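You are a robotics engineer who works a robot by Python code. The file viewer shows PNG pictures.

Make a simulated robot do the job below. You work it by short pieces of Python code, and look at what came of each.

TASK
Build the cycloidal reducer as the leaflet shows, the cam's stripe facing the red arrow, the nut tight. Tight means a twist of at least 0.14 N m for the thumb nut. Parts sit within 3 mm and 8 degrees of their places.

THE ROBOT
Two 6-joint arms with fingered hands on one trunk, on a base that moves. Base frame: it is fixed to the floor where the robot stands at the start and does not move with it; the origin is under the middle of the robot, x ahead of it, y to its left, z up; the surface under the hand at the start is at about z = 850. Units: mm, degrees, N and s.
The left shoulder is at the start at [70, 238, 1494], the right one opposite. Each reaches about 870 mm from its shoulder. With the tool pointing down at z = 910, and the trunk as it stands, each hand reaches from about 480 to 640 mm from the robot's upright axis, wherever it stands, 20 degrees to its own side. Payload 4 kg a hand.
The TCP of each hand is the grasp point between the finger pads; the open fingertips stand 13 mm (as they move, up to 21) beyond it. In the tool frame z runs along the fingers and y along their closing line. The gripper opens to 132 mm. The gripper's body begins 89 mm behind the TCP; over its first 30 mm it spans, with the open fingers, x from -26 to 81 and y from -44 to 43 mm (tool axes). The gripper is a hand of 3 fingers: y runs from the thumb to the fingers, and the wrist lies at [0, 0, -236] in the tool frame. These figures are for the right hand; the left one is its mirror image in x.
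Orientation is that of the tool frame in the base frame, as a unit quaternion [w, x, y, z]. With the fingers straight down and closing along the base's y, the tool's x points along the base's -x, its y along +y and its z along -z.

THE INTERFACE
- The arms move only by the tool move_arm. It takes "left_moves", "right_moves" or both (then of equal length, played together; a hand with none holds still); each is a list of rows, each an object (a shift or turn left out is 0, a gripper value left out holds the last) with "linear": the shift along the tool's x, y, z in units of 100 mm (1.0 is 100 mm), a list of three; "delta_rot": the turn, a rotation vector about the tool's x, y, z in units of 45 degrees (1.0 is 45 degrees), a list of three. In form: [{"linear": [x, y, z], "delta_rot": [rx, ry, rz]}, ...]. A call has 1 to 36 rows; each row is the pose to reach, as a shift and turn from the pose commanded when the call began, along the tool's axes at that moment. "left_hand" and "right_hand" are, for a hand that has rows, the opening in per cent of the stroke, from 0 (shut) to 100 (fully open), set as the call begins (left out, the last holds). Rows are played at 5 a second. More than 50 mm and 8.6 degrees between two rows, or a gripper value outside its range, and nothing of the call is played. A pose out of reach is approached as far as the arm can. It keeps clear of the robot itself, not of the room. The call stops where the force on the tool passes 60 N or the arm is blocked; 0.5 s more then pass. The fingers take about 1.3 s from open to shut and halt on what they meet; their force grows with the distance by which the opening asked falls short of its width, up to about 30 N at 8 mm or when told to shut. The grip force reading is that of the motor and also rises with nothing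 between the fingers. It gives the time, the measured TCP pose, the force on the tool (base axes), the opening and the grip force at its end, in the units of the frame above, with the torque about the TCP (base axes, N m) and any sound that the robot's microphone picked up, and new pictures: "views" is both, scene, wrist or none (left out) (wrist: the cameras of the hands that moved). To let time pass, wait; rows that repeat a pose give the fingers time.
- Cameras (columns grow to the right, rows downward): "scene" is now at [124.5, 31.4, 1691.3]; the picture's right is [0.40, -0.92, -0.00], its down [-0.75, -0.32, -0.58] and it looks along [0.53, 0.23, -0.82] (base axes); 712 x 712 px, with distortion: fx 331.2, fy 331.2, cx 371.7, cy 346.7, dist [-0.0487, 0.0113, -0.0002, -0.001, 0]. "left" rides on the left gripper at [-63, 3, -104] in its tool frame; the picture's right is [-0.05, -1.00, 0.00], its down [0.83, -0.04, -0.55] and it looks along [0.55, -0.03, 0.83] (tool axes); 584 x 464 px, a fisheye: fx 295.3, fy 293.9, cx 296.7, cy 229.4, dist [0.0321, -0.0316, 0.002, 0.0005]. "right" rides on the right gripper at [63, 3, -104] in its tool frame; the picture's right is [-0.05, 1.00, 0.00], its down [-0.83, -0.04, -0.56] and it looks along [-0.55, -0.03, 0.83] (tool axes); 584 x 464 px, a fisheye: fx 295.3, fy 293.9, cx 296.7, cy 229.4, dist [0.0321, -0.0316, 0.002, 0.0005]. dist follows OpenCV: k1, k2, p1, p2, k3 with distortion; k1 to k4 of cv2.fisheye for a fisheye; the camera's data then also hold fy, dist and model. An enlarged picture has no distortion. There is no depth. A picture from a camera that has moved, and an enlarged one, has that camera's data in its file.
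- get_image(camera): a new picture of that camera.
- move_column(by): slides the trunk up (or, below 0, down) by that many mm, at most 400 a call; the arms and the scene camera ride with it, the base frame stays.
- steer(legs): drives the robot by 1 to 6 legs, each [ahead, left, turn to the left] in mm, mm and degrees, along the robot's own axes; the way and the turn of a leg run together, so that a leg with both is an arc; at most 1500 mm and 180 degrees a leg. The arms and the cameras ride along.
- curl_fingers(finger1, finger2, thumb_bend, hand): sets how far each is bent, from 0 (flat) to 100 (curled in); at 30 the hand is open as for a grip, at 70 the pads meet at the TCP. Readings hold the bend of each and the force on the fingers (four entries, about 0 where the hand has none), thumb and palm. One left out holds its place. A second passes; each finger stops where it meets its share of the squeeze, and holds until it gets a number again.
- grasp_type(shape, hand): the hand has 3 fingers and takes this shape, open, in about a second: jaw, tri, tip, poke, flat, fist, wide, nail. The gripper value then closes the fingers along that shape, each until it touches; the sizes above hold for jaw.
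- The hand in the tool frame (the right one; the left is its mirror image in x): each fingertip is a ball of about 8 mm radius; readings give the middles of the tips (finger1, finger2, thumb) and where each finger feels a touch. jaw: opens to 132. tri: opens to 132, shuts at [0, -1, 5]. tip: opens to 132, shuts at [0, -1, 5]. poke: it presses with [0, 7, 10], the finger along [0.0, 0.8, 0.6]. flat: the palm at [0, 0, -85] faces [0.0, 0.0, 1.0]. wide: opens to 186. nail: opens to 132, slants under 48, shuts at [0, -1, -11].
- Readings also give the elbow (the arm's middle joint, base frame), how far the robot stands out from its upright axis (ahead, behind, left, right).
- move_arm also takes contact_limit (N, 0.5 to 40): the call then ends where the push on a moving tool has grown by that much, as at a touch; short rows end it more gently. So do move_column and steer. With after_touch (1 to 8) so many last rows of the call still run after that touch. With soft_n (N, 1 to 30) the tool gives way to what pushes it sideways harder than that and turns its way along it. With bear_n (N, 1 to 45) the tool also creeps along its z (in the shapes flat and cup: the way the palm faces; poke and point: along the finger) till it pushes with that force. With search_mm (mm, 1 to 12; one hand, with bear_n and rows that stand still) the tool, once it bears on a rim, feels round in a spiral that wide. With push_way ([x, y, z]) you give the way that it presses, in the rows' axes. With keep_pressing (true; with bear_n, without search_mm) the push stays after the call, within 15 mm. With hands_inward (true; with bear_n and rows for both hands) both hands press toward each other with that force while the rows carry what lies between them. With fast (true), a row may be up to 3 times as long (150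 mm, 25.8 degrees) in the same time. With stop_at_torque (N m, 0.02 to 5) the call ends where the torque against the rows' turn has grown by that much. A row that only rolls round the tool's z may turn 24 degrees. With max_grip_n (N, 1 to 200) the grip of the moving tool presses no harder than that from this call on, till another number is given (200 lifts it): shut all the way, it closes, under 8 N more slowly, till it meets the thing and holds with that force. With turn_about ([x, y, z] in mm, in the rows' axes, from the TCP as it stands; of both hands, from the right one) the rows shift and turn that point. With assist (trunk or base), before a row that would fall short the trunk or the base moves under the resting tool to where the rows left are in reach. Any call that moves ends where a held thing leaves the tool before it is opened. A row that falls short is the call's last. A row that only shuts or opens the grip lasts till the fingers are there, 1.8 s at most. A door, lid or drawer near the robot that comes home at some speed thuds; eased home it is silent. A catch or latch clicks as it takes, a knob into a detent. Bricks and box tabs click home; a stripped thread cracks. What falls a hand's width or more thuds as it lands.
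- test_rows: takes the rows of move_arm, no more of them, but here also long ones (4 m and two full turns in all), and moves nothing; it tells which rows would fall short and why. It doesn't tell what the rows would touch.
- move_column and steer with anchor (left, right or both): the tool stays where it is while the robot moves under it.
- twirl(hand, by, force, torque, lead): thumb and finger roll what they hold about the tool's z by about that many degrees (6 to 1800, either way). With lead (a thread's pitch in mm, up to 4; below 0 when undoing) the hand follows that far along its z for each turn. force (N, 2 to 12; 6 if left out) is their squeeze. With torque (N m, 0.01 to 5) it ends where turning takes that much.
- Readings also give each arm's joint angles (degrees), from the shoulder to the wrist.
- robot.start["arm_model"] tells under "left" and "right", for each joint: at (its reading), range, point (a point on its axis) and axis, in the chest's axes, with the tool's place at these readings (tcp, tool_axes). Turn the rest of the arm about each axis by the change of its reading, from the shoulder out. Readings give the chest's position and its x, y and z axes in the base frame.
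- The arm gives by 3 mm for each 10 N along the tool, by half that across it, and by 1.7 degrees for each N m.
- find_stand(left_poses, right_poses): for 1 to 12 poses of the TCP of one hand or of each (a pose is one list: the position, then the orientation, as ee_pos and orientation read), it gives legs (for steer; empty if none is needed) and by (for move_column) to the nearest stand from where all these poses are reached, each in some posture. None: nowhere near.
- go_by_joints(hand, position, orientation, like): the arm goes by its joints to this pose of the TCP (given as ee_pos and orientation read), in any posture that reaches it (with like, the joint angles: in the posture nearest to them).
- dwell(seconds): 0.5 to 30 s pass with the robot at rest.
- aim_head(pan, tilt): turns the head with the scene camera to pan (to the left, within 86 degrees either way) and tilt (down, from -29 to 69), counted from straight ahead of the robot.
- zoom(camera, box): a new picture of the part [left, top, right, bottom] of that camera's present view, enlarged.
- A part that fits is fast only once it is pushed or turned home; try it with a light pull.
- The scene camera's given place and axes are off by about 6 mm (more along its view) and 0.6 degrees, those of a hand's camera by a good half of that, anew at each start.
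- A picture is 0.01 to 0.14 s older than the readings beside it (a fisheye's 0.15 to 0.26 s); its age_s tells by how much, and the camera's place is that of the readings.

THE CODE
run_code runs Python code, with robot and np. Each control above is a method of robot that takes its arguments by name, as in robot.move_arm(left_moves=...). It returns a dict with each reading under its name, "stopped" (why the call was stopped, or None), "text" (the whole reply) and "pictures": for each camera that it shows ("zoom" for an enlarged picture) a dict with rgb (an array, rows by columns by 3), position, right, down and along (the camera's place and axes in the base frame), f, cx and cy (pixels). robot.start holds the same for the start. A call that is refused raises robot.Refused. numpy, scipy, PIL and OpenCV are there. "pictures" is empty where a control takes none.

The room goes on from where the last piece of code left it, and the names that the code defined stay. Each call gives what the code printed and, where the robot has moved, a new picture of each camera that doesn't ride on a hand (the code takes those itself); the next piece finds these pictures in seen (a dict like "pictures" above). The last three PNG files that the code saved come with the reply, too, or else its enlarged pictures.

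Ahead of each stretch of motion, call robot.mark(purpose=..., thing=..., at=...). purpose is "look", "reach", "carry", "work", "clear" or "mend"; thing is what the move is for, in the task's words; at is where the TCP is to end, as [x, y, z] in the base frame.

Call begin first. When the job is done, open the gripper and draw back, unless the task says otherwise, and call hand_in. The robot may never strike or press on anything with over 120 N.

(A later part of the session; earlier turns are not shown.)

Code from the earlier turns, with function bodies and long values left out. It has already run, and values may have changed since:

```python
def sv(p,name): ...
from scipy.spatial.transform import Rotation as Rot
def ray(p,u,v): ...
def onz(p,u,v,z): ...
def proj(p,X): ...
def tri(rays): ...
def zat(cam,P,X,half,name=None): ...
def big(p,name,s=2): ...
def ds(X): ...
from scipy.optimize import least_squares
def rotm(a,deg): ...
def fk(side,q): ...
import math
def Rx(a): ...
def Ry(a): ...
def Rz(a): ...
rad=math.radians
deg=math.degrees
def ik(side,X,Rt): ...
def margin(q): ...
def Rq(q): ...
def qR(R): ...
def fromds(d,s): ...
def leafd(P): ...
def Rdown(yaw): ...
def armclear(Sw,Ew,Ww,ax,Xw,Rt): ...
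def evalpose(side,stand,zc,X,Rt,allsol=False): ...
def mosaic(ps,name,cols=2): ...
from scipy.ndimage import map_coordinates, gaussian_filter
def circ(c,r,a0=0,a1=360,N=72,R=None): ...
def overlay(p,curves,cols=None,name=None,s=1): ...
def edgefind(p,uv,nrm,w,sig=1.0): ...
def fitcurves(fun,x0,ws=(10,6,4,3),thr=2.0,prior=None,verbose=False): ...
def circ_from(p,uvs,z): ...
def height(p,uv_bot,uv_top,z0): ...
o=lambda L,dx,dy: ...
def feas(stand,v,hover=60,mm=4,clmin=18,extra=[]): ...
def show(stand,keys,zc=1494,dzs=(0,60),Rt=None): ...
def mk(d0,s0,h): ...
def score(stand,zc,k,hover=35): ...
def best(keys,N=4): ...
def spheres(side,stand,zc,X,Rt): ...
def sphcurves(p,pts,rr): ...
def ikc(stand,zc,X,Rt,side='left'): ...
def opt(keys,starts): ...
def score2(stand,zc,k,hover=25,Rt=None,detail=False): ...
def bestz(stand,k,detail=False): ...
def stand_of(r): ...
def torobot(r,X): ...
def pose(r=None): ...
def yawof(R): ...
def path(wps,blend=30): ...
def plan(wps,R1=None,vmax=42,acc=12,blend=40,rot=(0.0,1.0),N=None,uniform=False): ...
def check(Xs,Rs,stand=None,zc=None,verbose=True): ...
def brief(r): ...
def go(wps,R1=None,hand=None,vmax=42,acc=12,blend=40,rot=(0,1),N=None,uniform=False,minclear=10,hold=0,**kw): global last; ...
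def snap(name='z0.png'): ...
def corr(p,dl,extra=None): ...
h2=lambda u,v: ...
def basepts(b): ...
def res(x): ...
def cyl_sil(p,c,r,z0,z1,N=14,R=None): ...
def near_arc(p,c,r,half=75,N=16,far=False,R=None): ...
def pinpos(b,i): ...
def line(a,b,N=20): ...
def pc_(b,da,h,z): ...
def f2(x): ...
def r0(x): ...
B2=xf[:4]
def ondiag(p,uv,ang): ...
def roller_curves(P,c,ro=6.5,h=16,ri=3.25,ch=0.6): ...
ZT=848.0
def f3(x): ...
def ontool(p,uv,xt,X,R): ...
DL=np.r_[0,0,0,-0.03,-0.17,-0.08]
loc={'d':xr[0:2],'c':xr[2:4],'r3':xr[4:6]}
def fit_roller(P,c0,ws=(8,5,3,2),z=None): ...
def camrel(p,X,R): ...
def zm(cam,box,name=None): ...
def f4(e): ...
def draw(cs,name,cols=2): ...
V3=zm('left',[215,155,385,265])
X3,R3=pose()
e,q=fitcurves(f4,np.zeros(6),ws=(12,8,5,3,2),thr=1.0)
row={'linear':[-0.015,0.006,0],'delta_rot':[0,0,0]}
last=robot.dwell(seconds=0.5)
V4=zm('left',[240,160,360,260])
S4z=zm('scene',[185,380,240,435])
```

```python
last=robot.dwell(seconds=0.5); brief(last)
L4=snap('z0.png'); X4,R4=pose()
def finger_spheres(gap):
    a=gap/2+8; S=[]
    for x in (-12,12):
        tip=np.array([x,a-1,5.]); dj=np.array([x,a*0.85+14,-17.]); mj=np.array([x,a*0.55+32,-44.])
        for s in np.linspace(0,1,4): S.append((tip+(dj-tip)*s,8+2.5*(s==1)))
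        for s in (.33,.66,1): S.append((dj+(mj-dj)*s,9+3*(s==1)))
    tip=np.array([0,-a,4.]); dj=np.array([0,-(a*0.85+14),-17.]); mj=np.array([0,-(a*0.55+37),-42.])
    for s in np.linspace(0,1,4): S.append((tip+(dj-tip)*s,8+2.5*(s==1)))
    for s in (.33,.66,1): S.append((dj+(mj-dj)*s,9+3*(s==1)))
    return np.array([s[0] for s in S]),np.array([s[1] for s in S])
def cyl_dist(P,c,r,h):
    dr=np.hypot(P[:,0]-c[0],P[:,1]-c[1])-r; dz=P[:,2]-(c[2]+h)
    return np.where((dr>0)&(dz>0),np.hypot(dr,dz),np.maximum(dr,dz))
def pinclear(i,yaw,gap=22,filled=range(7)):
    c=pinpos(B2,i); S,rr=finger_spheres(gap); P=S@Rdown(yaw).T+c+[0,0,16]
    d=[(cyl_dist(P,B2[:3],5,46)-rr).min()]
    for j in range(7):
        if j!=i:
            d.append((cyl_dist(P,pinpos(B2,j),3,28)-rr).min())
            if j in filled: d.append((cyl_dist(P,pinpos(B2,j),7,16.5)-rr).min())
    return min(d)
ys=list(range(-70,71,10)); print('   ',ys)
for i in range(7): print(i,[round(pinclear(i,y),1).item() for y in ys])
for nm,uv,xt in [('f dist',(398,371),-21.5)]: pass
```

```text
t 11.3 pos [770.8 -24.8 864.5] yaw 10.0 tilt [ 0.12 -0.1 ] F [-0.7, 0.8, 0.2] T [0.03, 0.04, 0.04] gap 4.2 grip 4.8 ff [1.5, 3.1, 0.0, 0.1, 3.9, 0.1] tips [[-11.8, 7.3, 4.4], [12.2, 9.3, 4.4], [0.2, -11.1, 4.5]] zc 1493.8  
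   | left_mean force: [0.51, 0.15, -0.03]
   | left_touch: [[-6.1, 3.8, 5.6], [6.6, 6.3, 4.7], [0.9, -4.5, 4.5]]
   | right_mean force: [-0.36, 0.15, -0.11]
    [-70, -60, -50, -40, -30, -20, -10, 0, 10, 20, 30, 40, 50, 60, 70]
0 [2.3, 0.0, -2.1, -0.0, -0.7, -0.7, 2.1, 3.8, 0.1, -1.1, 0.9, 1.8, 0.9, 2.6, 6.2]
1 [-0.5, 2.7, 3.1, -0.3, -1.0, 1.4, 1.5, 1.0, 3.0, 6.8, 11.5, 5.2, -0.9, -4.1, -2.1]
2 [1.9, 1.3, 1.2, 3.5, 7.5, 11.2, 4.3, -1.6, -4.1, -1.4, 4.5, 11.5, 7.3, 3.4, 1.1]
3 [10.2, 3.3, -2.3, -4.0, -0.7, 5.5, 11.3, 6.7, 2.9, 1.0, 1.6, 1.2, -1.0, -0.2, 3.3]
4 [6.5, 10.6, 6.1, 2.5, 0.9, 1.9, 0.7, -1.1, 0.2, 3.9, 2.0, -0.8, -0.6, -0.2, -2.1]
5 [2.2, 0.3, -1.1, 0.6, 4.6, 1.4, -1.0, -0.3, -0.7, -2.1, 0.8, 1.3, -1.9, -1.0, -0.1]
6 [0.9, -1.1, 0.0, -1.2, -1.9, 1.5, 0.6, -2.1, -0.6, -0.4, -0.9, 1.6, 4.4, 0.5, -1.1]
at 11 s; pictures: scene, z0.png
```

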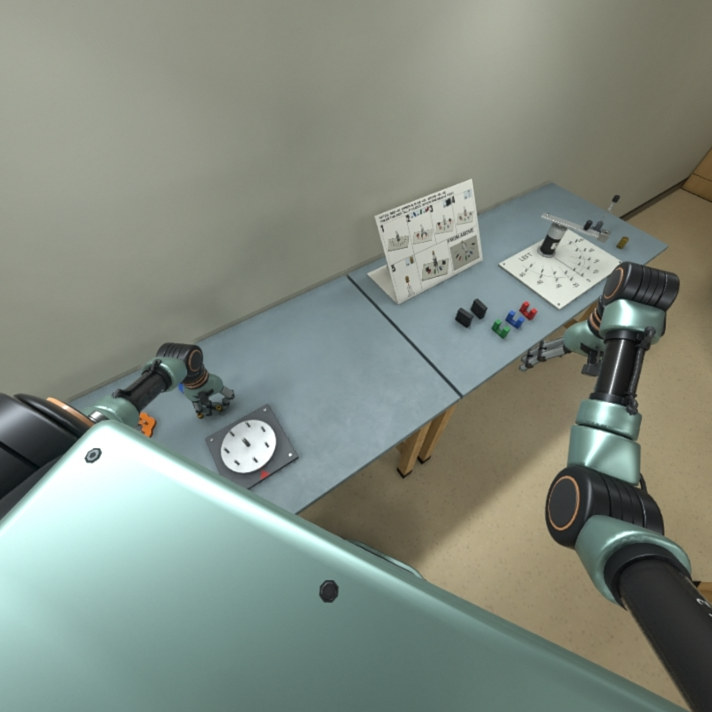

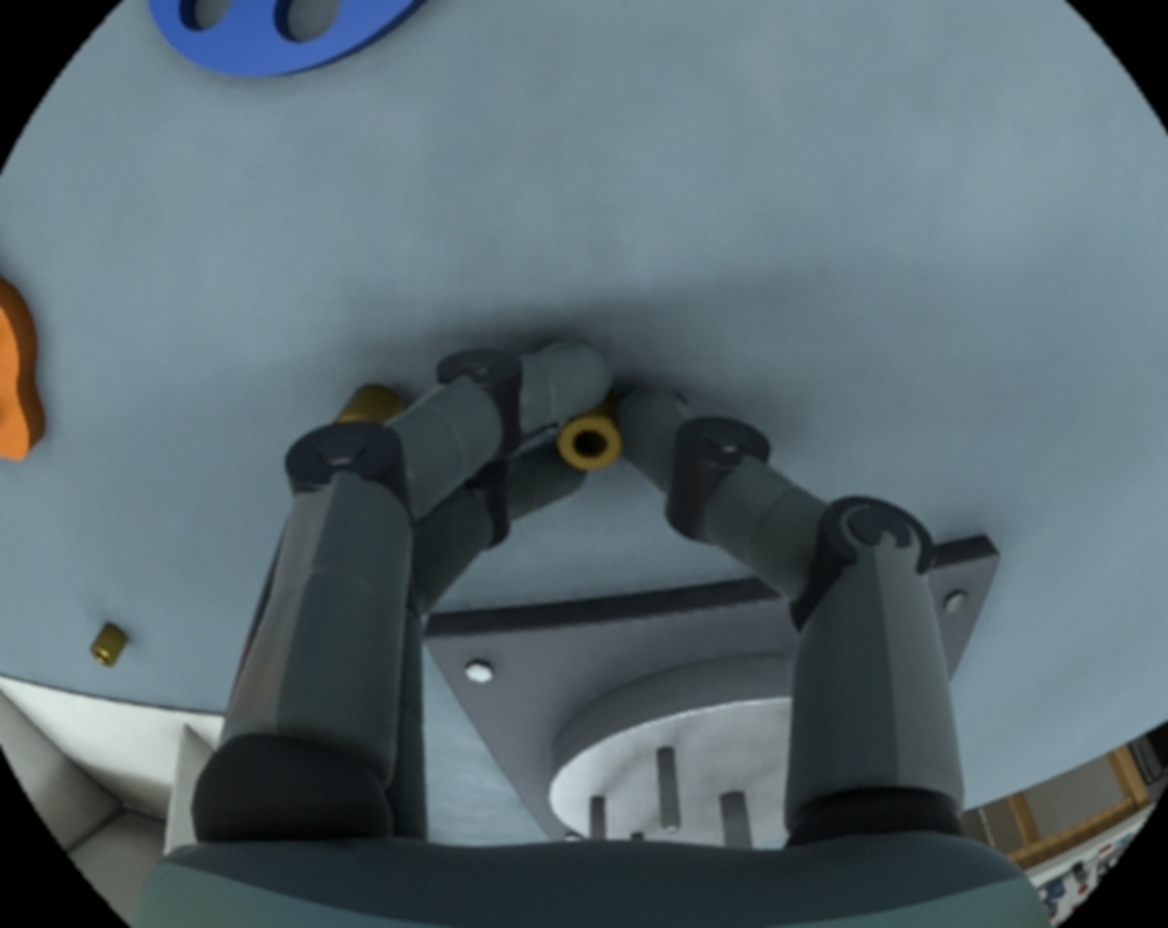

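```python
ys=list(range(-50,51,10)); print('   ',ys)
for i,fl in ((6,[]),(5,[6]),(0,[6,5])): print(i,[round(pinclear(i,y,14,fl),1).item() for y in ys])
HOFF=np.array([0.8,2.3,0])
Rt=Rdown(-18); c=pinpos(B2,6); tgt=np.r_[c[:2],930]-Rt@HOFF
X,_=pose()
robot.mark(purpose='carry',thing='roller',at=[float(tgt[0]),float(tgt[1]),894.5])
go([X+[0,0,45],np.r_[X[:2]+0.3*(tgt[:2]-X[:2]),955],np.r_[tgt[:2],955],tgt],Rt,vmax=36,acc=9,blend=30,rot=(0.1,0.85))
last=robot.dwell(seconds=0.5); brief(last)
L5=snap('z0.png')
```

```text
[-50, -40, -30, -20, -10, 0, 10, 20, 30, 40, 50]
6 [2.1, 0.4, 0.2, 3.5, 2.7, -0.1, 0.8, 1.9, 2.1, 4.5, 7.0]
5 [1.8, 3.6, 7.2, 4.4, 2.0, 1.9, 0.7, -0.0, 2.9, 3.3, 0.1]
0 [-0.2, 1.2, 1.7, 2.3, 5.0, 6.5, 3.1, 1.7, 2.6, 4.7, 4.1]
  rows 12 clear 50 (14, array([771., -25., 870.])) joint margin 31.0 q end [-27.  34.   0. 110.  31. -80. 120.] min elbow 66 max dq 8.9
t 14.0 pos [ 623.2 -156.9  930.8] yaw -17.9 tilt [-0.11  0.02] F [0.0, -0.1, -0.9] T [-0.01, 0.04, 0.0] gap 4.2 grip 4.6 ff [1.3, 3.5, 0.0, 0.0, 3.8, 0.0] tips [[-11.8, 7.3, 4.4], [12.2, 9.3, 4.4], [0.2, -11.1, 4.5]] zc 1493.8  
   | left_touch: [[-6.0, 4.0, 4.8], [6.6, 6.0, 5.0], [1.7, -4.8, 4.1]]
   | left joints allow a turn about the tool's z of: [290.0, -50.0]
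t 14.5 pos [ 623.1 -157.   931. ] yaw -17.9 tilt [-0.11  0.02] F [0.2, 0.0, 0.3] T [0.01, 0.01, 0.0] gap 4.2 grip 4.4 ff [1.3, 3.5, 0.1, 0.1, 3.7, 0.1] tips [[-11.8, 7.3, 4.4], [12.2, 9.3, 4.4], [0.2, -11.1, 4.5]] zc 1494.2  
   | left_mean force: [-0.43, 0.03, -0.09]
   | left_touch: [[-6.7, 4.3, 4.8], [7.8, 6.5, 4.5], [0.6, -3.4, 4.4]]
   | right_mean force: [-0.08, -0.23, -0.05]
at 15 s; pictures: scene, z0.png
```

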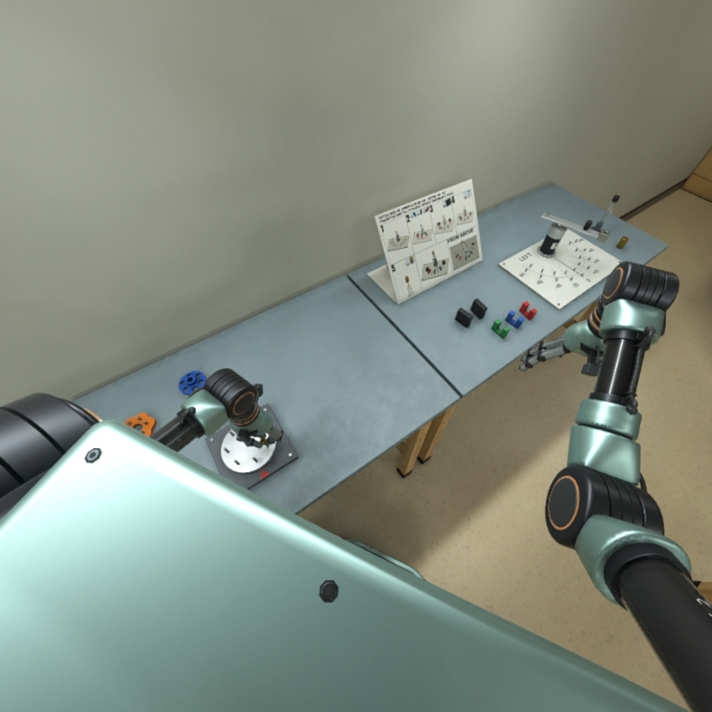

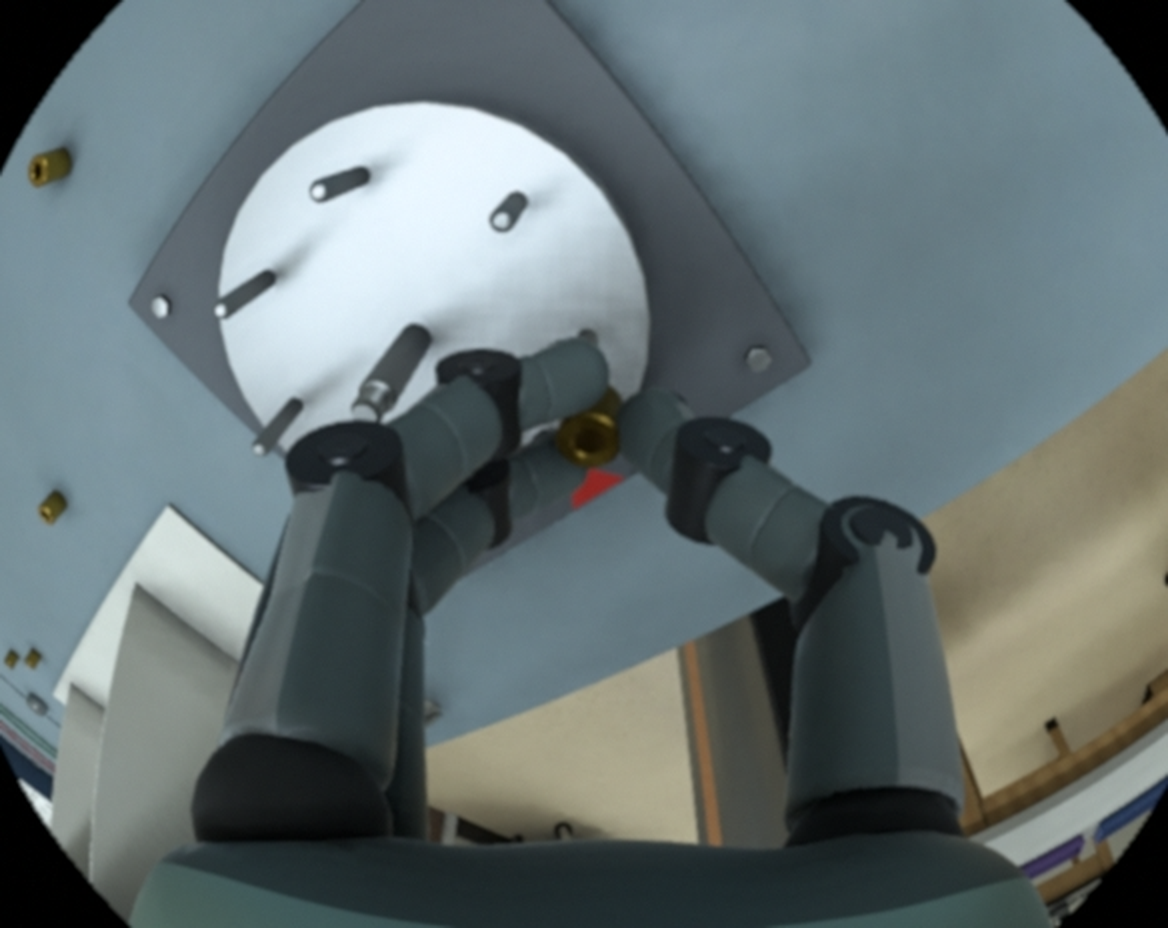

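```python
MT=np.array([-63.1,3.7,-103.7]); MR=np.array([[-0.052,-0.9986,-0.0004],[0.8309,-0.043,-0.5547],[0.554,-0.0293,0.832]]).T
MR=Rot.from_matrix(MR).as_matrix()
def toolof(p):
    Rc=np.stack([p['right'],p['down'],p['along']],1); R=Rot.from_matrix(Rc@MR.T).as_matrix(); return np.array(p['position'])-R@MT,R
def hand_occ(p,r=None,infl=2.0):
    r=last if r is None else r
    X,R=toolof(p); S=[]
    for k,tip in enumerate(np.array(r['left_fingertips'])):
        sg=1 if k<2 else -1; a=abs(tip[1]); x=tip[0]
        dj=np.array([x,sg*(a*0.85+14),-17.]); mj=np.array([x,sg*(a*0.55+(32 if k<2 else 37)),-44.]); bj=np.array([x,sg*30,-88.])
        for s in np.linspace(0,1,5): S.append((tip+(dj-tip)*s,8+5*(s==1)))
        for s in (.25,.5,.75,1): S.append((dj+(mj-dj)*s,9+5*(s==1)))
        for s in np.linspace(.12,1,8): S.append((mj+(bj-mj)*s,11))
    for y in np.linspace(-30,30,7): S.append((np.array([-8,y,-104.]),19))
    return np.array([s[0] for s in S])@R.T+X,np.array([s[1] for s in S])+infl
def visible(p,P,occ):
    C_,rr=occ; o_=np.array(p['position']); D=P-o_; L=np.linalg.norm(D,axis=1); D=D/L[:,None]
    tt=np.clip((C_-o_)@D.T,0,L[None,:]); dist=np.linalg.norm(o_+tt[...,None]*D[None]-C_[:,None,:],axis=2)
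    return (dist>rr[:,None]).all(0)
def masked(cs,occ): return [(c[0],c[1],visible(c[0],c[1],occ)) for c in cs]
def draw(cs,name,cols=2,s=1):
    groups={}
    for it in cs:
        cv=it[1] if len(it)<3 else it[1][it[2]]
        g=groups.setdefault(id(it[0]['rgb']),[it[0],[]])
        if len(cv): g[1].append(cv)
    mosaic([overlay(p,c,s=s) for p,c in groups.values()],name,cols)
def box_of(P,pts,pad=8):
    uv=proj(P,pts); ok=(uv[:,0]>0)&(uv[:,0]<584)&(uv[:,1]>0)&(uv[:,1]<464); uv=uv[ok]
    return [uv[:,0].min()-pad,uv[:,1].min()-pad,uv[:,0].max()+pad,uv[:,1].max()+pad]
filled=[]
def pin_model(P,b,i):
    c=pinpos(b,i) if i<7 else np.array(b[:3],float)
    if i==7: return [(P,l) for l in cyl_sil(P,c,4.9,2,34)]+[(P,near_arc(P,c,4.9)),(P,near_arc(P,c+[0,0,45.85],3.2,60,10,True))]
    if i in filled: return [(P,l) for l in cyl_sil(P,c,2.93,20,25.5,8)]+[(P,near_arc(P,c+[0,0,28.13],1.8,50,8,True))]+[(P,l) for l in cyl_sil(P,c,6.92,2,14,6)]+[(P,near_arc(P,c+[0,0,0.56],6.92,70,10))]
    return [(P,l) for l in cyl_sil(P,c,2.93,2,24)]+[(P,near_arc(P,c,2.93))]+[(P,near_arc(P,c+[0,0,28.13],1.8,50,8,True))]
def meas_base(L,b0,use=range(8),name='z0.png',occ=None,ws=(14,9,5,3,2)):
    occ=hand_occ(L) if occ is None else occ; Z={}
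    for i in use:
        cs=masked(pin_model(L,b0,i),occ); pts=np.vstack([c[1][c[2]] for c in cs])
        if len(pts)<14: continue
        try: bx=box_of(corr(L,DL),pts,12)
        except Exception: continue
        cx_,cy_=(bx[0]+bx[2])/2,(bx[1]+bx[3])/2; hf=max(bx[2]-bx[0],bx[3]-bx[1],100)/2
        Z[i]=zm('left',[cx_-hf,cy_-hf,cx_+hf,cy_+hf])
    mk_={i:[m[2] for m in masked(pin_model(corr(Z[i],DL),b0,i),occ)] for i in Z}
    def f(x):
        out=[]
        for i in Z: out+=[(c[0],c[1],m) for c,m in zip(pin_model(corr(Z[i],DL,np.r_[0,0,0,x[4:7]]),x[:4],i),mk_[i])]
        return out
    x,q=fitcurves(f,np.r_[b0[:4],0,0,0],ws=ws,prior=lambda x:x[4:7]/0.15*1.0)
    if name: draw(f(x),name,3)
    print('base',x[:4],'rot',x[4:],q,'pins',list(Z)); return x
xb=meas_base(L5,B2)
V5=zm('left',[255,175,335,255]); S5z=zm('scene',[225,400,295,470]); mosaic([V5,S5z],'z1.png')
```

```text
base [ 637.85 -107.53  876.32 -157.29] rot [0.48 0.27 0.03] (0.35, 219) pins [2, 3, 4, 5, 7]
at 15 s; pictures: z0.png, z1.png
```

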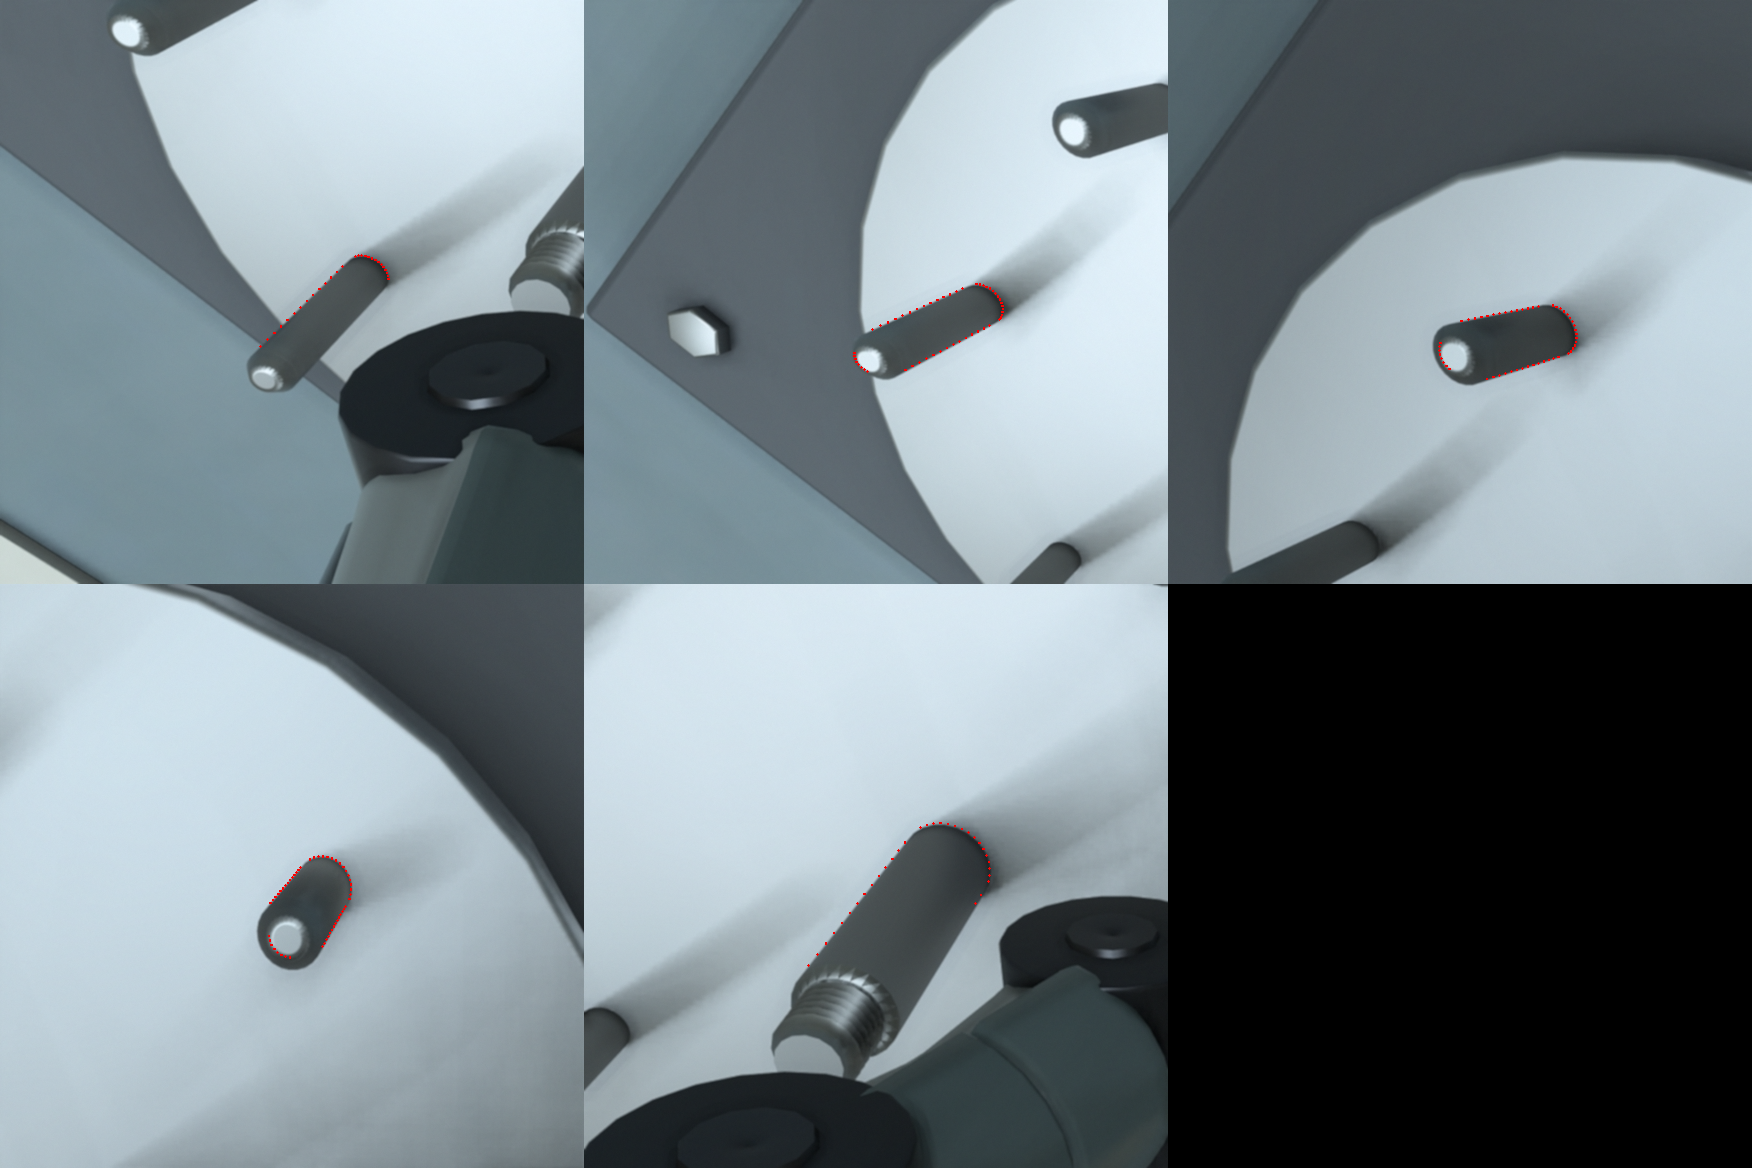

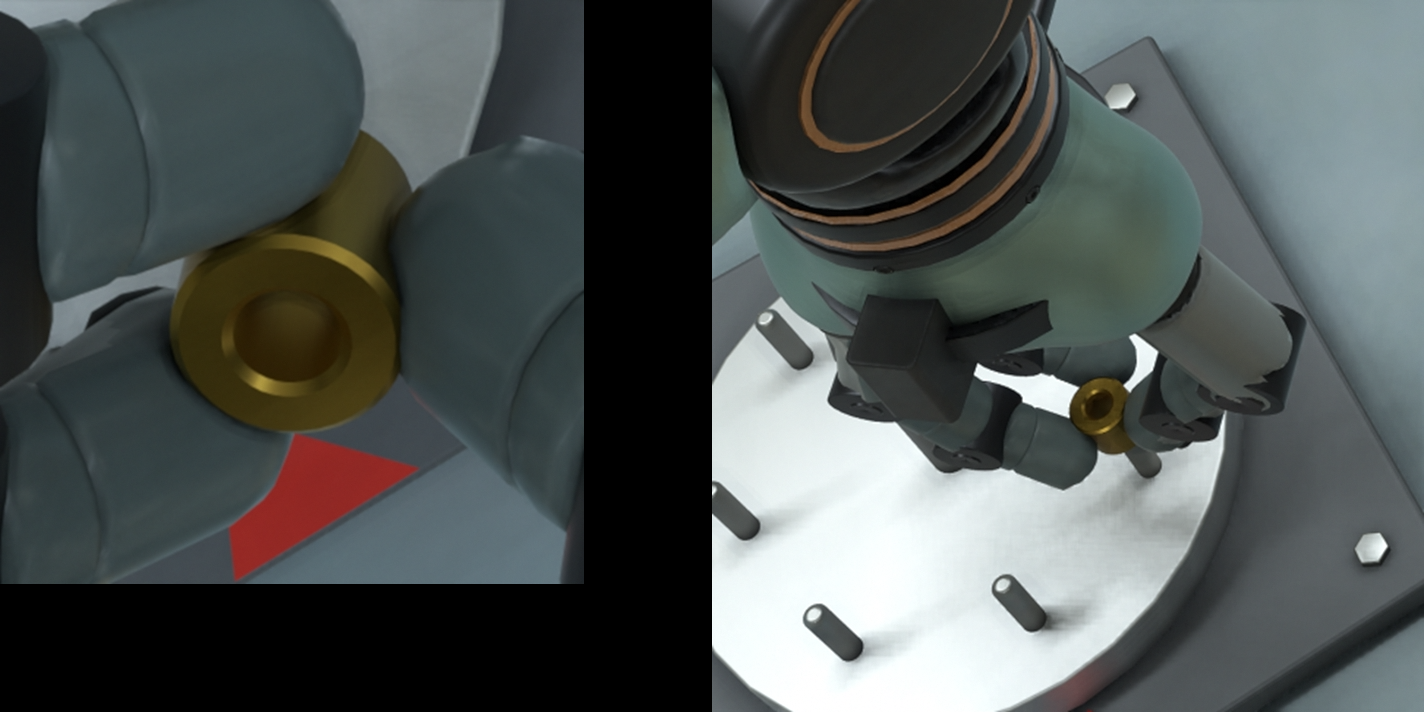

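```python
PS=[25.6,1.45]
def pin_tip(P,c):
    v=np.array(P['position'])-(c+[0,0,27]); ang=deg(math.atan2(np.hypot(v[0],v[1]),v[2]))
    if ang<27: return [(P,near_arc(P,c+[0,0,PS[0]],2.93,75,14,True))]
    if ang>45: return [(P,near_arc(P,c+[0,0,28.13],1.8,50,8,True))]
    return []
def pin_model(P,b,i):
    c=pinpos(b,i) if i<7 else np.array(b[:3],float); c0=pinpos(B2,i) if i<7 else c
    if i==7: return [(P,l) for l in cyl_sil(P,c,4.9,2,34)]+[(P,near_arc(P,c,4.9))]
    v=np.array(P['position0'] if 'position0' in P else P['position'])-(c0+[0,0,27]); ang=deg(math.atan2(np.hypot(v[0],v[1]),v[2]))
    tip=[(P,near_arc(P,c+[0,0,PS[0]],2.93,75,14,True))] if ang<27 else [(P,near_arc(P,c+[0,0,28.13],1.8,50,8,True))] if ang>45 else []
    if i in filled: return [(P,l) for l in cyl_sil(P,c,2.93,19,25,8)]+tip+[(P,l) for l in cyl_sil(P,c,6.92,2,14,5)]+[(P,near_arc(P,c+[0,0,0.56],6.92,70,8))]
    return [(P,l) for l in cyl_sil(P,c,2.93,2,24)]+[(P,near_arc(P,c,2.93))]+tip
for h in (24.5,25.0,25.5,26.0):
    PS[0]=h; xb=meas_base(L5,B2,name=None,occ=hand_occ(L5,infl=0))
def held_roller(P,x):
    X,R=toolof(P['_raw']); Rr=R@Rot.from_rotvec(np.radians([x[3],x[4],0])).as_matrix()@np.diag([1.,-1,-1]); top=X+R@x[:3]; c=top-16.48*Rr[:,2]
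    return top,c,Rr
P5=corr(V5,DL); P5['_raw']=V5
def fr(x):
    top,c,Rr=held_roller(P5,x); P=P5
    cs=[(P,circ(top,6.92-.56,N=60,R=Rr)),(P,circ(top,3.25+.56,N=40,R=Rr)),(P,near_arc(P,top-0.56*Rr[:,2],3.25,70,16,True,Rr)),(P,near_arc(P,top-0.56*Rr[:,2],6.92,70,20,False,Rr))]
    return cs
X5,R5=toolof(V5); t0_=R5.T@(onz(P5,286,333,X5[2])-X5); print(t0_)
xh,q=fitcurves(fr,np.r_[t0_,0,0],ws=(8,5,3,2),thr=1.0); print(xh,q)
top,c,Rr=held_roller(P5,xh)
overlay(P5,[k[1] for k in fr(xh)]+[near_arc(P5,c+0.56*Rr[:,2],6.92,90,30,False,Rr)]+cyl_sil(P5,c,6.92,0,16,14,Rr),name='z0.png',s=2)
```

```text
base [ 637.46 -106.53  877.44 -157.41] rot [ 0.17 -0.06 -0.03] (0.32, 265) pins [2, 3, 4, 5, 6, 7]
base [ 637.35 -106.41  877.57 -157.42] rot [ 0.11 -0.09 -0.04] (0.35, 265) pins [2, 3, 4, 5, 6, 7]
base [ 637.11 -105.37  878.47 -157.63] rot [-0.19 -0.46 -0.02] (0.41, 266) pins [2, 3, 4, 5, 6, 7]
base [ 637.26 -105.97  877.94 -157.51] rot [-0.01 -0.25 -0.03] (0.31, 266) pins [2, 3, 4, 5, 6, 7]
[ 1.62  1.7  -0.  ]
[ 1.03  1.47 -1.38 -2.78  3.85] (0.82, 114)
at 15 s; pictures: z0.png
```

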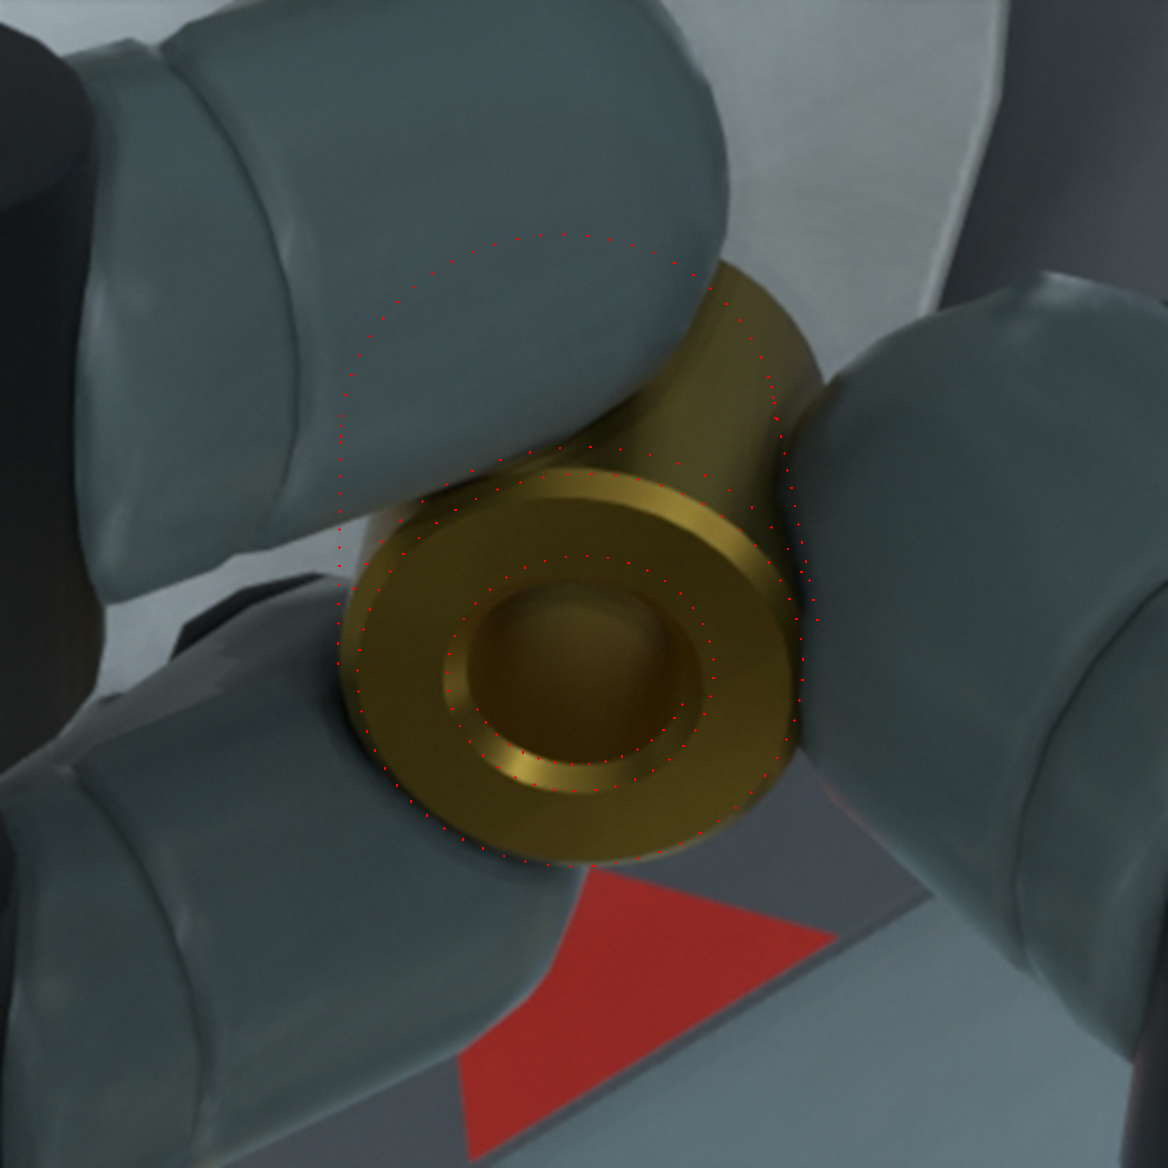

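```python
def pdist(P,cv,pts):
    uv=proj(P,cv); a=uv[:-1]; b=uv[1:]; out=[]
    for q_ in pts:
        ab=b-a; tt=np.clip(((q_-a)*ab).sum(1)/((ab*ab).sum(1)+1e-12),0,1); d=q_-(a+tt[:,None]*ab); k=np.argmin((d*d).sum(1))
        out.append(np.sign(ab[k,0]*d[k,1]-ab[k,1]*d[k,0])*np.linalg.norm(d[k]))
    return np.array(out)
def hh(L): return np.array([h2(*p) for p in L])
def fr_all(x,P):
    top,c,Rr=held_roller(P,x); z=Rr[:,2]
    return dict(flat=circ(top,6.36,0,363,121,Rr),inner=circ(top,3.81,0,363,121,Rr),bore=circ(top-.56*z,3.25,0,363,121,Rr),cham=circ(top-.56*z,6.92,0,363,121,Rr),bot=circ(c+.56*z,6.92,0,363,121,Rr),silA=cyl_sil(P,c,6.92,0,16,14,Rr)[0],silB=cyl_sil(P,c,6.92,0,16,14,Rr)[1])
pk=dict(flat=hh([(570,497),(700,540),(760,592),(790,690),(580,860),(700,826)]),inner=hh([(443,680),(575,793),(500,770),(660,765)]),bore=hh([(467,665),(570,764),(510,745),(640,748)]),cham=hh([(570,467),(700,505),(780,578),(340,655)]),bot=hh([(722,260),(770,293),(805,340),(823,380)]))
def rr_(x):
    C_=fr_all(x,P5); r=[pdist(P5,C_[k],v) for k,v in pk.items()]
    s=hh([(352,575),(368,515)]); a,b=pdist(P5,C_['silA'],s),pdist(P5,C_['silB'],s); r.append(a if abs(a).sum()<abs(b).sum() else b)
    return np.concatenate(r+[[(x[2]-0)/0.7]])
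so=least_squares(rr_,[1.6,1.7,0,3,0],loss='soft_l1'); xh=so.x; print(xh,np.round(so.fun,1))
top,c,Rr=held_roller(P5,xh); print('top',top,'bottom',c,'axis',Rr[:,2],'bottom in tool',R5.T@(c-X5))
overlay(P5,list(fr_all(xh,P5).values()),name='z0.png',s=2)
```

```text
[ 2.91  1.66  1.17  3.97 -0.74] [-1.  -1.8  0.7  0.4 -0.5 -2.3 -0.1  1.   0.4 -0.3 -1.7 -0.3  0.1 -0.4  0.6 -0.2  0.5 -0.2 -1.7 -0.1  0.   1.4  1.1  0.2  1.7]
top [ 620.5  -154.54  929.47] bottom [ 620.3  -155.72  913.03] axis [0.01 0.07 1.  ] bottom in tool [ 2.7   0.51 17.61]
at 15 s; pictures: z0.png
```

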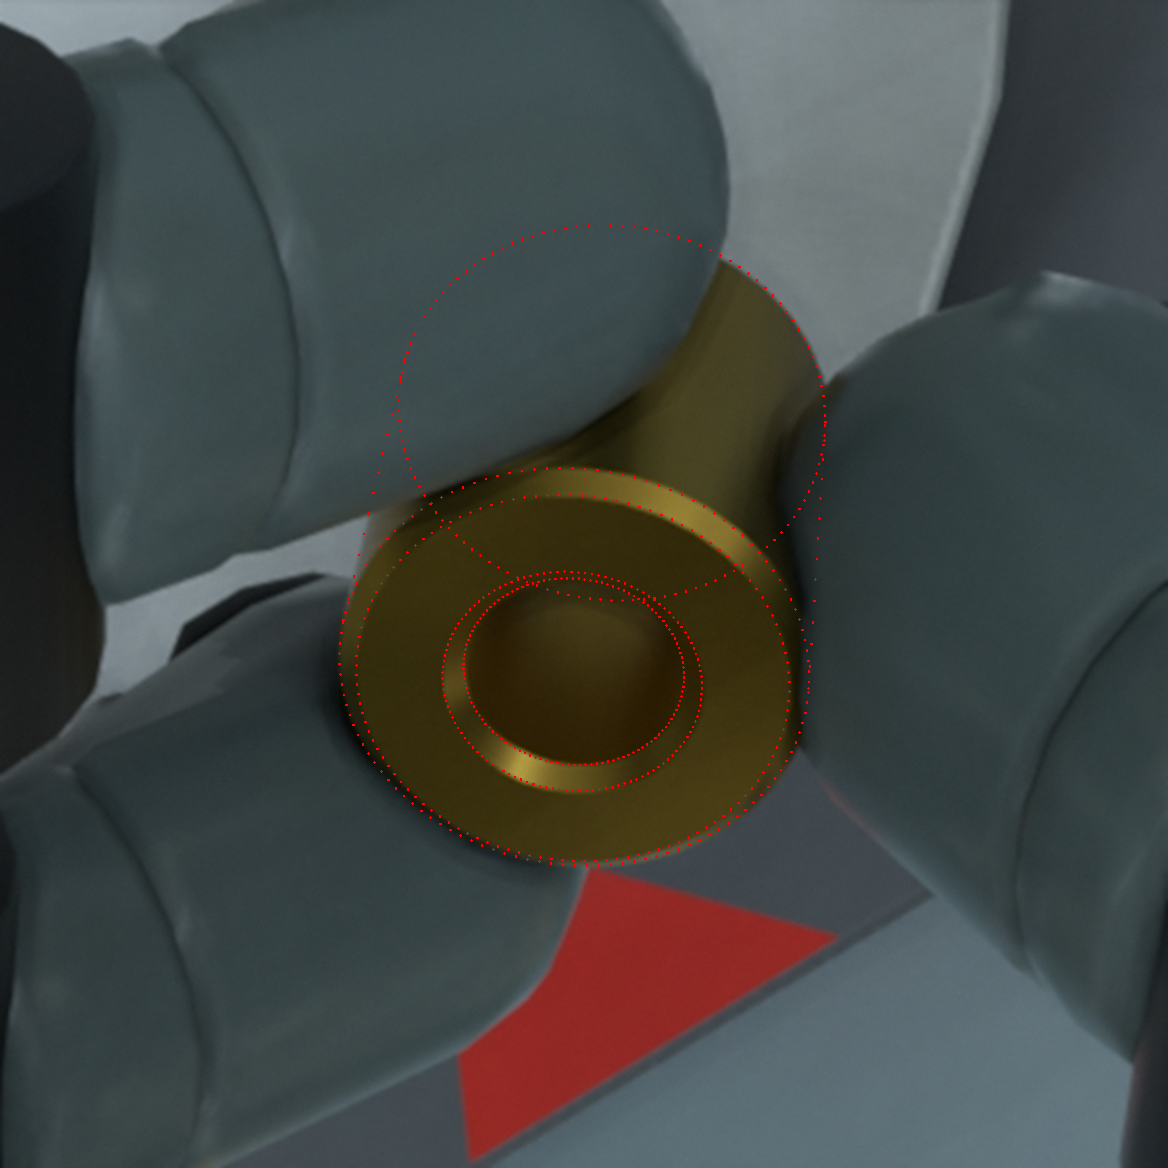

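```python
def rows_for(poses,X0,R0_):
    return [{'linear':[float(x) for x in R0_.T@(X-X0)/100],'delta_rot':[float(x) for x in np.degrees(Rot.from_matrix(R0_.T@R).as_rotvec())/45]} for X,R in poses]
def seat_rows(X0,R0_,c,axis,txy,zs,nalign=2,dyaw=0.0):
    """c: held part's reference point now; zs: heights of that point for each row"""
    ax=np.cross(axis,[0,0,1.]); ang=math.asin(min(1,np.linalg.norm(ax))); rv=ax/max(np.linalg.norm(ax),1e-9)*ang
    poses=[]
    for k,z in enumerate(zs):
        s=min(1,(k+1)/nalign); Q=Rz(rad(dyaw*s))@Rot.from_rotvec(rv*s).as_matrix()
        ck=np.r_[c[:2]+s*(np.array(txy)-c[:2]),z]; poses.append((ck+Q@(X0-c),Q@R0_))
    return rows_for(poses,X0,R0_),poses
cb=np.array([620.9,-155.7,913.6]); txy=[623.55,-154.47]
zs=[912,910,908,905.5,903,899,894,889,884.5,881,879,877.8,876.8,875.8]
rows,poses=seat_rows(X5,R5,cb,Rr[:,2],txy,zs); check([p[0] for p in poses],[p[1] for p in poses]); print(poses[-3][0])
last=robot.move_arm(left_moves=rows,contact_limit=3); brief(last)
S6z=zm('scene',[225,400,295,470]); V6=zm('left',[235,155,355,275]); mosaic([V6,S6z],'z0.png')
```

```text
rows 14 clear 84 (13, array([ 624., -157.,  929.])) joint margin 29.9 q end [-23.  26.   0. 103.  21. -81. 114.] min elbow 103 max dq 3.6
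[ 625.2  -157.    894.72]
t 18.0 pos [ 625.1 -157.   894.1] yaw -17.9 tilt [0.51 3.98] F [-0.2, -0.1, -0.1] T [-0.01, 0.0, 0.02] gap 4.6 grip 5.9 ff [1.8, 4.7, 0.1, 0.0, 5.6, 0.1] tips [[-11.8, 7.3, 4.4], [12.0, 9.4, 5.3], [-0.5, -10.9, 3.2]] zc 1494.1 STOP stopped in row 14 (left hand): the force on the tool changed by as much as was asked; the commanded pose now lies on the row's line, as far along as the tool got
   | left_touch: [[-5.9, 4.1, 4.6], [7.4, 5.5, 4.6], [0.8, -5.0, 5.4]]
   | left joints allow a turn about the tool's z of: [280.0, -50.0]
   | stopped in row 14 (left hand): the force on the tool changed by as much as was asked; the commanded pose now lies on the row's line, as far along as the tool got
at 18 s; pictures: scene, z0.png
```

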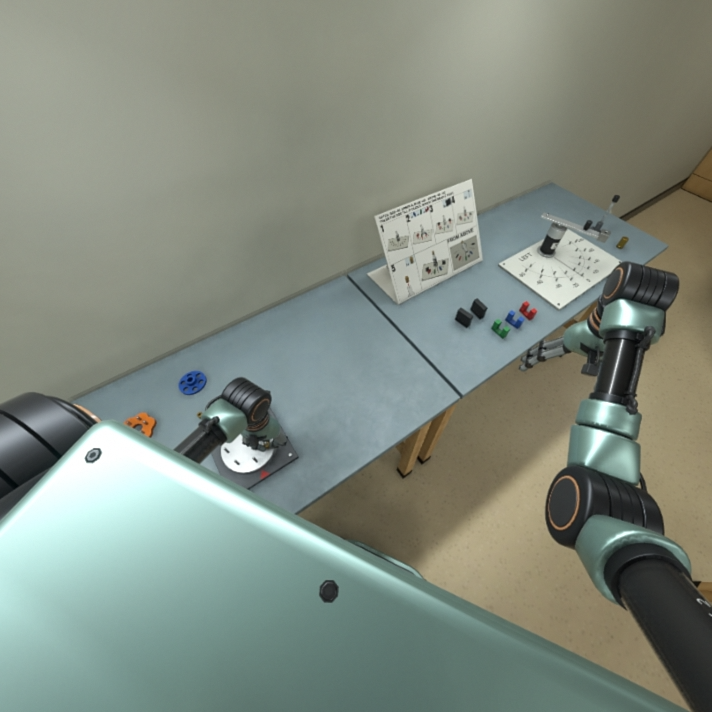

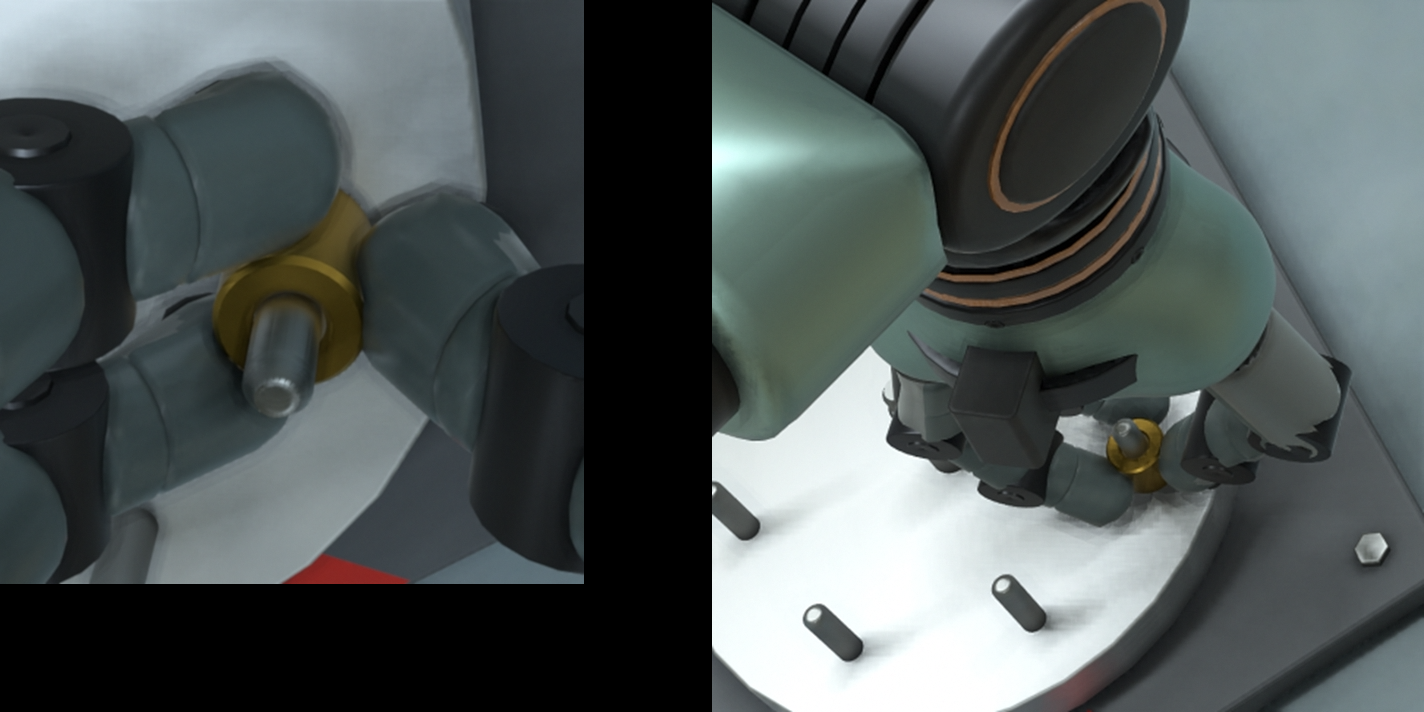

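```python
filled=[6]
def release_and_go(wps,R1,pct=10,up=42,rot=(0.25,0.95),vmax=38,mark=None):
    global last
    X,R=pose(); rows,Xs,Rs=plan([X+[0,0,up]]+list(wps),R1,vmax,9,20,rot); cl,mm=check(Xs,Rs); assert cl>10 and mm>1
    zero={'linear':[0,0,0],'delta_rot':[0,0,0]}
    robot.mark(purpose='clear',thing=mark[0],at=[float(v) for v in X])
    last=robot.move_arm(left_moves=[zero],left_hand=float(pct)); brief(last)
    robot.mark(purpose='reach',thing=mark[1],at=[float(v) for v in mark[2]])
    last=robot.move_arm(left_moves=rows); brief(last)
def settle():
    global last
    last=robot.dwell(seconds=0.5); return last
GOFF=np.array([1.8,1.6,0])
Rt=Rdown(-25); tgt=np.r_[loc['c'],864.5]-Rt@GOFF
X,_=pose()
release_and_go([np.r_[X[:2]+0.3*(tgt[:2]-X[:2]),952],np.r_[X[:2]+0.7*(tgt[:2]-X[:2]),945],tgt+[0,0,36]],Rt,up=50,mark=('roller','roller',tgt))
settle(); L7=snap('z0.png')
def locate_roller(L,xy,name='z1.png'):
    Z=zat('left',corr(L,DL),np.r_[xy,856],34); P=corr(Z,DL)
    rgb=Z['rgb'].astype(float); yel=gaussian_filter((rgb[...,0]+rgb[...,1])/2-rgb[...,2],1.5)>4
    from scipy.ndimage import label
    lb,nn=label(yel); sizes=np.bincount(lb.ravel()); sizes[0]=0; m=lb==sizes.argmax(); vv,uu=np.nonzero(m)
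    c0=onz(P,(uu.min()+uu.max())/2,(vv.min()+vv.max())/2,ZT+8.3)
    f=lambda x:roller_curves(P,[x[0],x[1],ZT],6.92,16.48,3.25,0.56)
    x,q=fitcurves(f,c0[:2],ws=(6,4,3,2),thr=1.0); draw(f(x),name,1); print('roller',x,q,'blob',c0[:2],'expected',xy); return x
xy=locate_roller(L7,loc['c'])
```

```text
rows 12 clear 80 (13, array([ 643., -133.,  948.])) joint margin 29.3 q end [-20.  54.   0.  72.  61. -60.  84.] min elbow 72 max dq 9.0
t 19.7 pos [ 624.9 -157.1  894.1] yaw -17.9 tilt [0.63 3.96] F [0.7, -0.1, 1.3] T [-0.02, 0.03, -0.01] gap 13.8 grip 0.0 ff [0.0, 0.0, 0.0, 0.1, 0.0, 0.0] tips [[-11.0, 13.8, 5.4], [11.7, 15.2, 5.7], [-0.1, -16.4, 4.4]] zc 1494.2  
   | left_mean force: [0.17, -0.03, 0.32]
   | right_mean force: [0.05, 0.04, 0.03]
   | left joints allow a turn about the tool's z of: [280.0, -50.0]
t 22.5 pos [759.   24.7 901. ] yaw -25.1 tilt [ 0.11 -0.02] F [0.2, 0.2, 0.7] T [0.02, 0.01, -0.02] gap 13.9 grip 0.1 ff [0.0, 0.0, 0.1, 0.0, 0.0, 0.0] tips [[-11.0, 13.8, 5.4], [11.7, 15.2, 5.7], [-0.1, -16.4, 4.4]] zc 1494.4  
   | left joints allow a turn about the tool's z of: [250.0, -80.0]
roller [756.03  28.11] (0.47, 95) blob [755.72  27.96] expected [756.    26.85]
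at 23 s; pictures: scene, z0.png, z1.png
```

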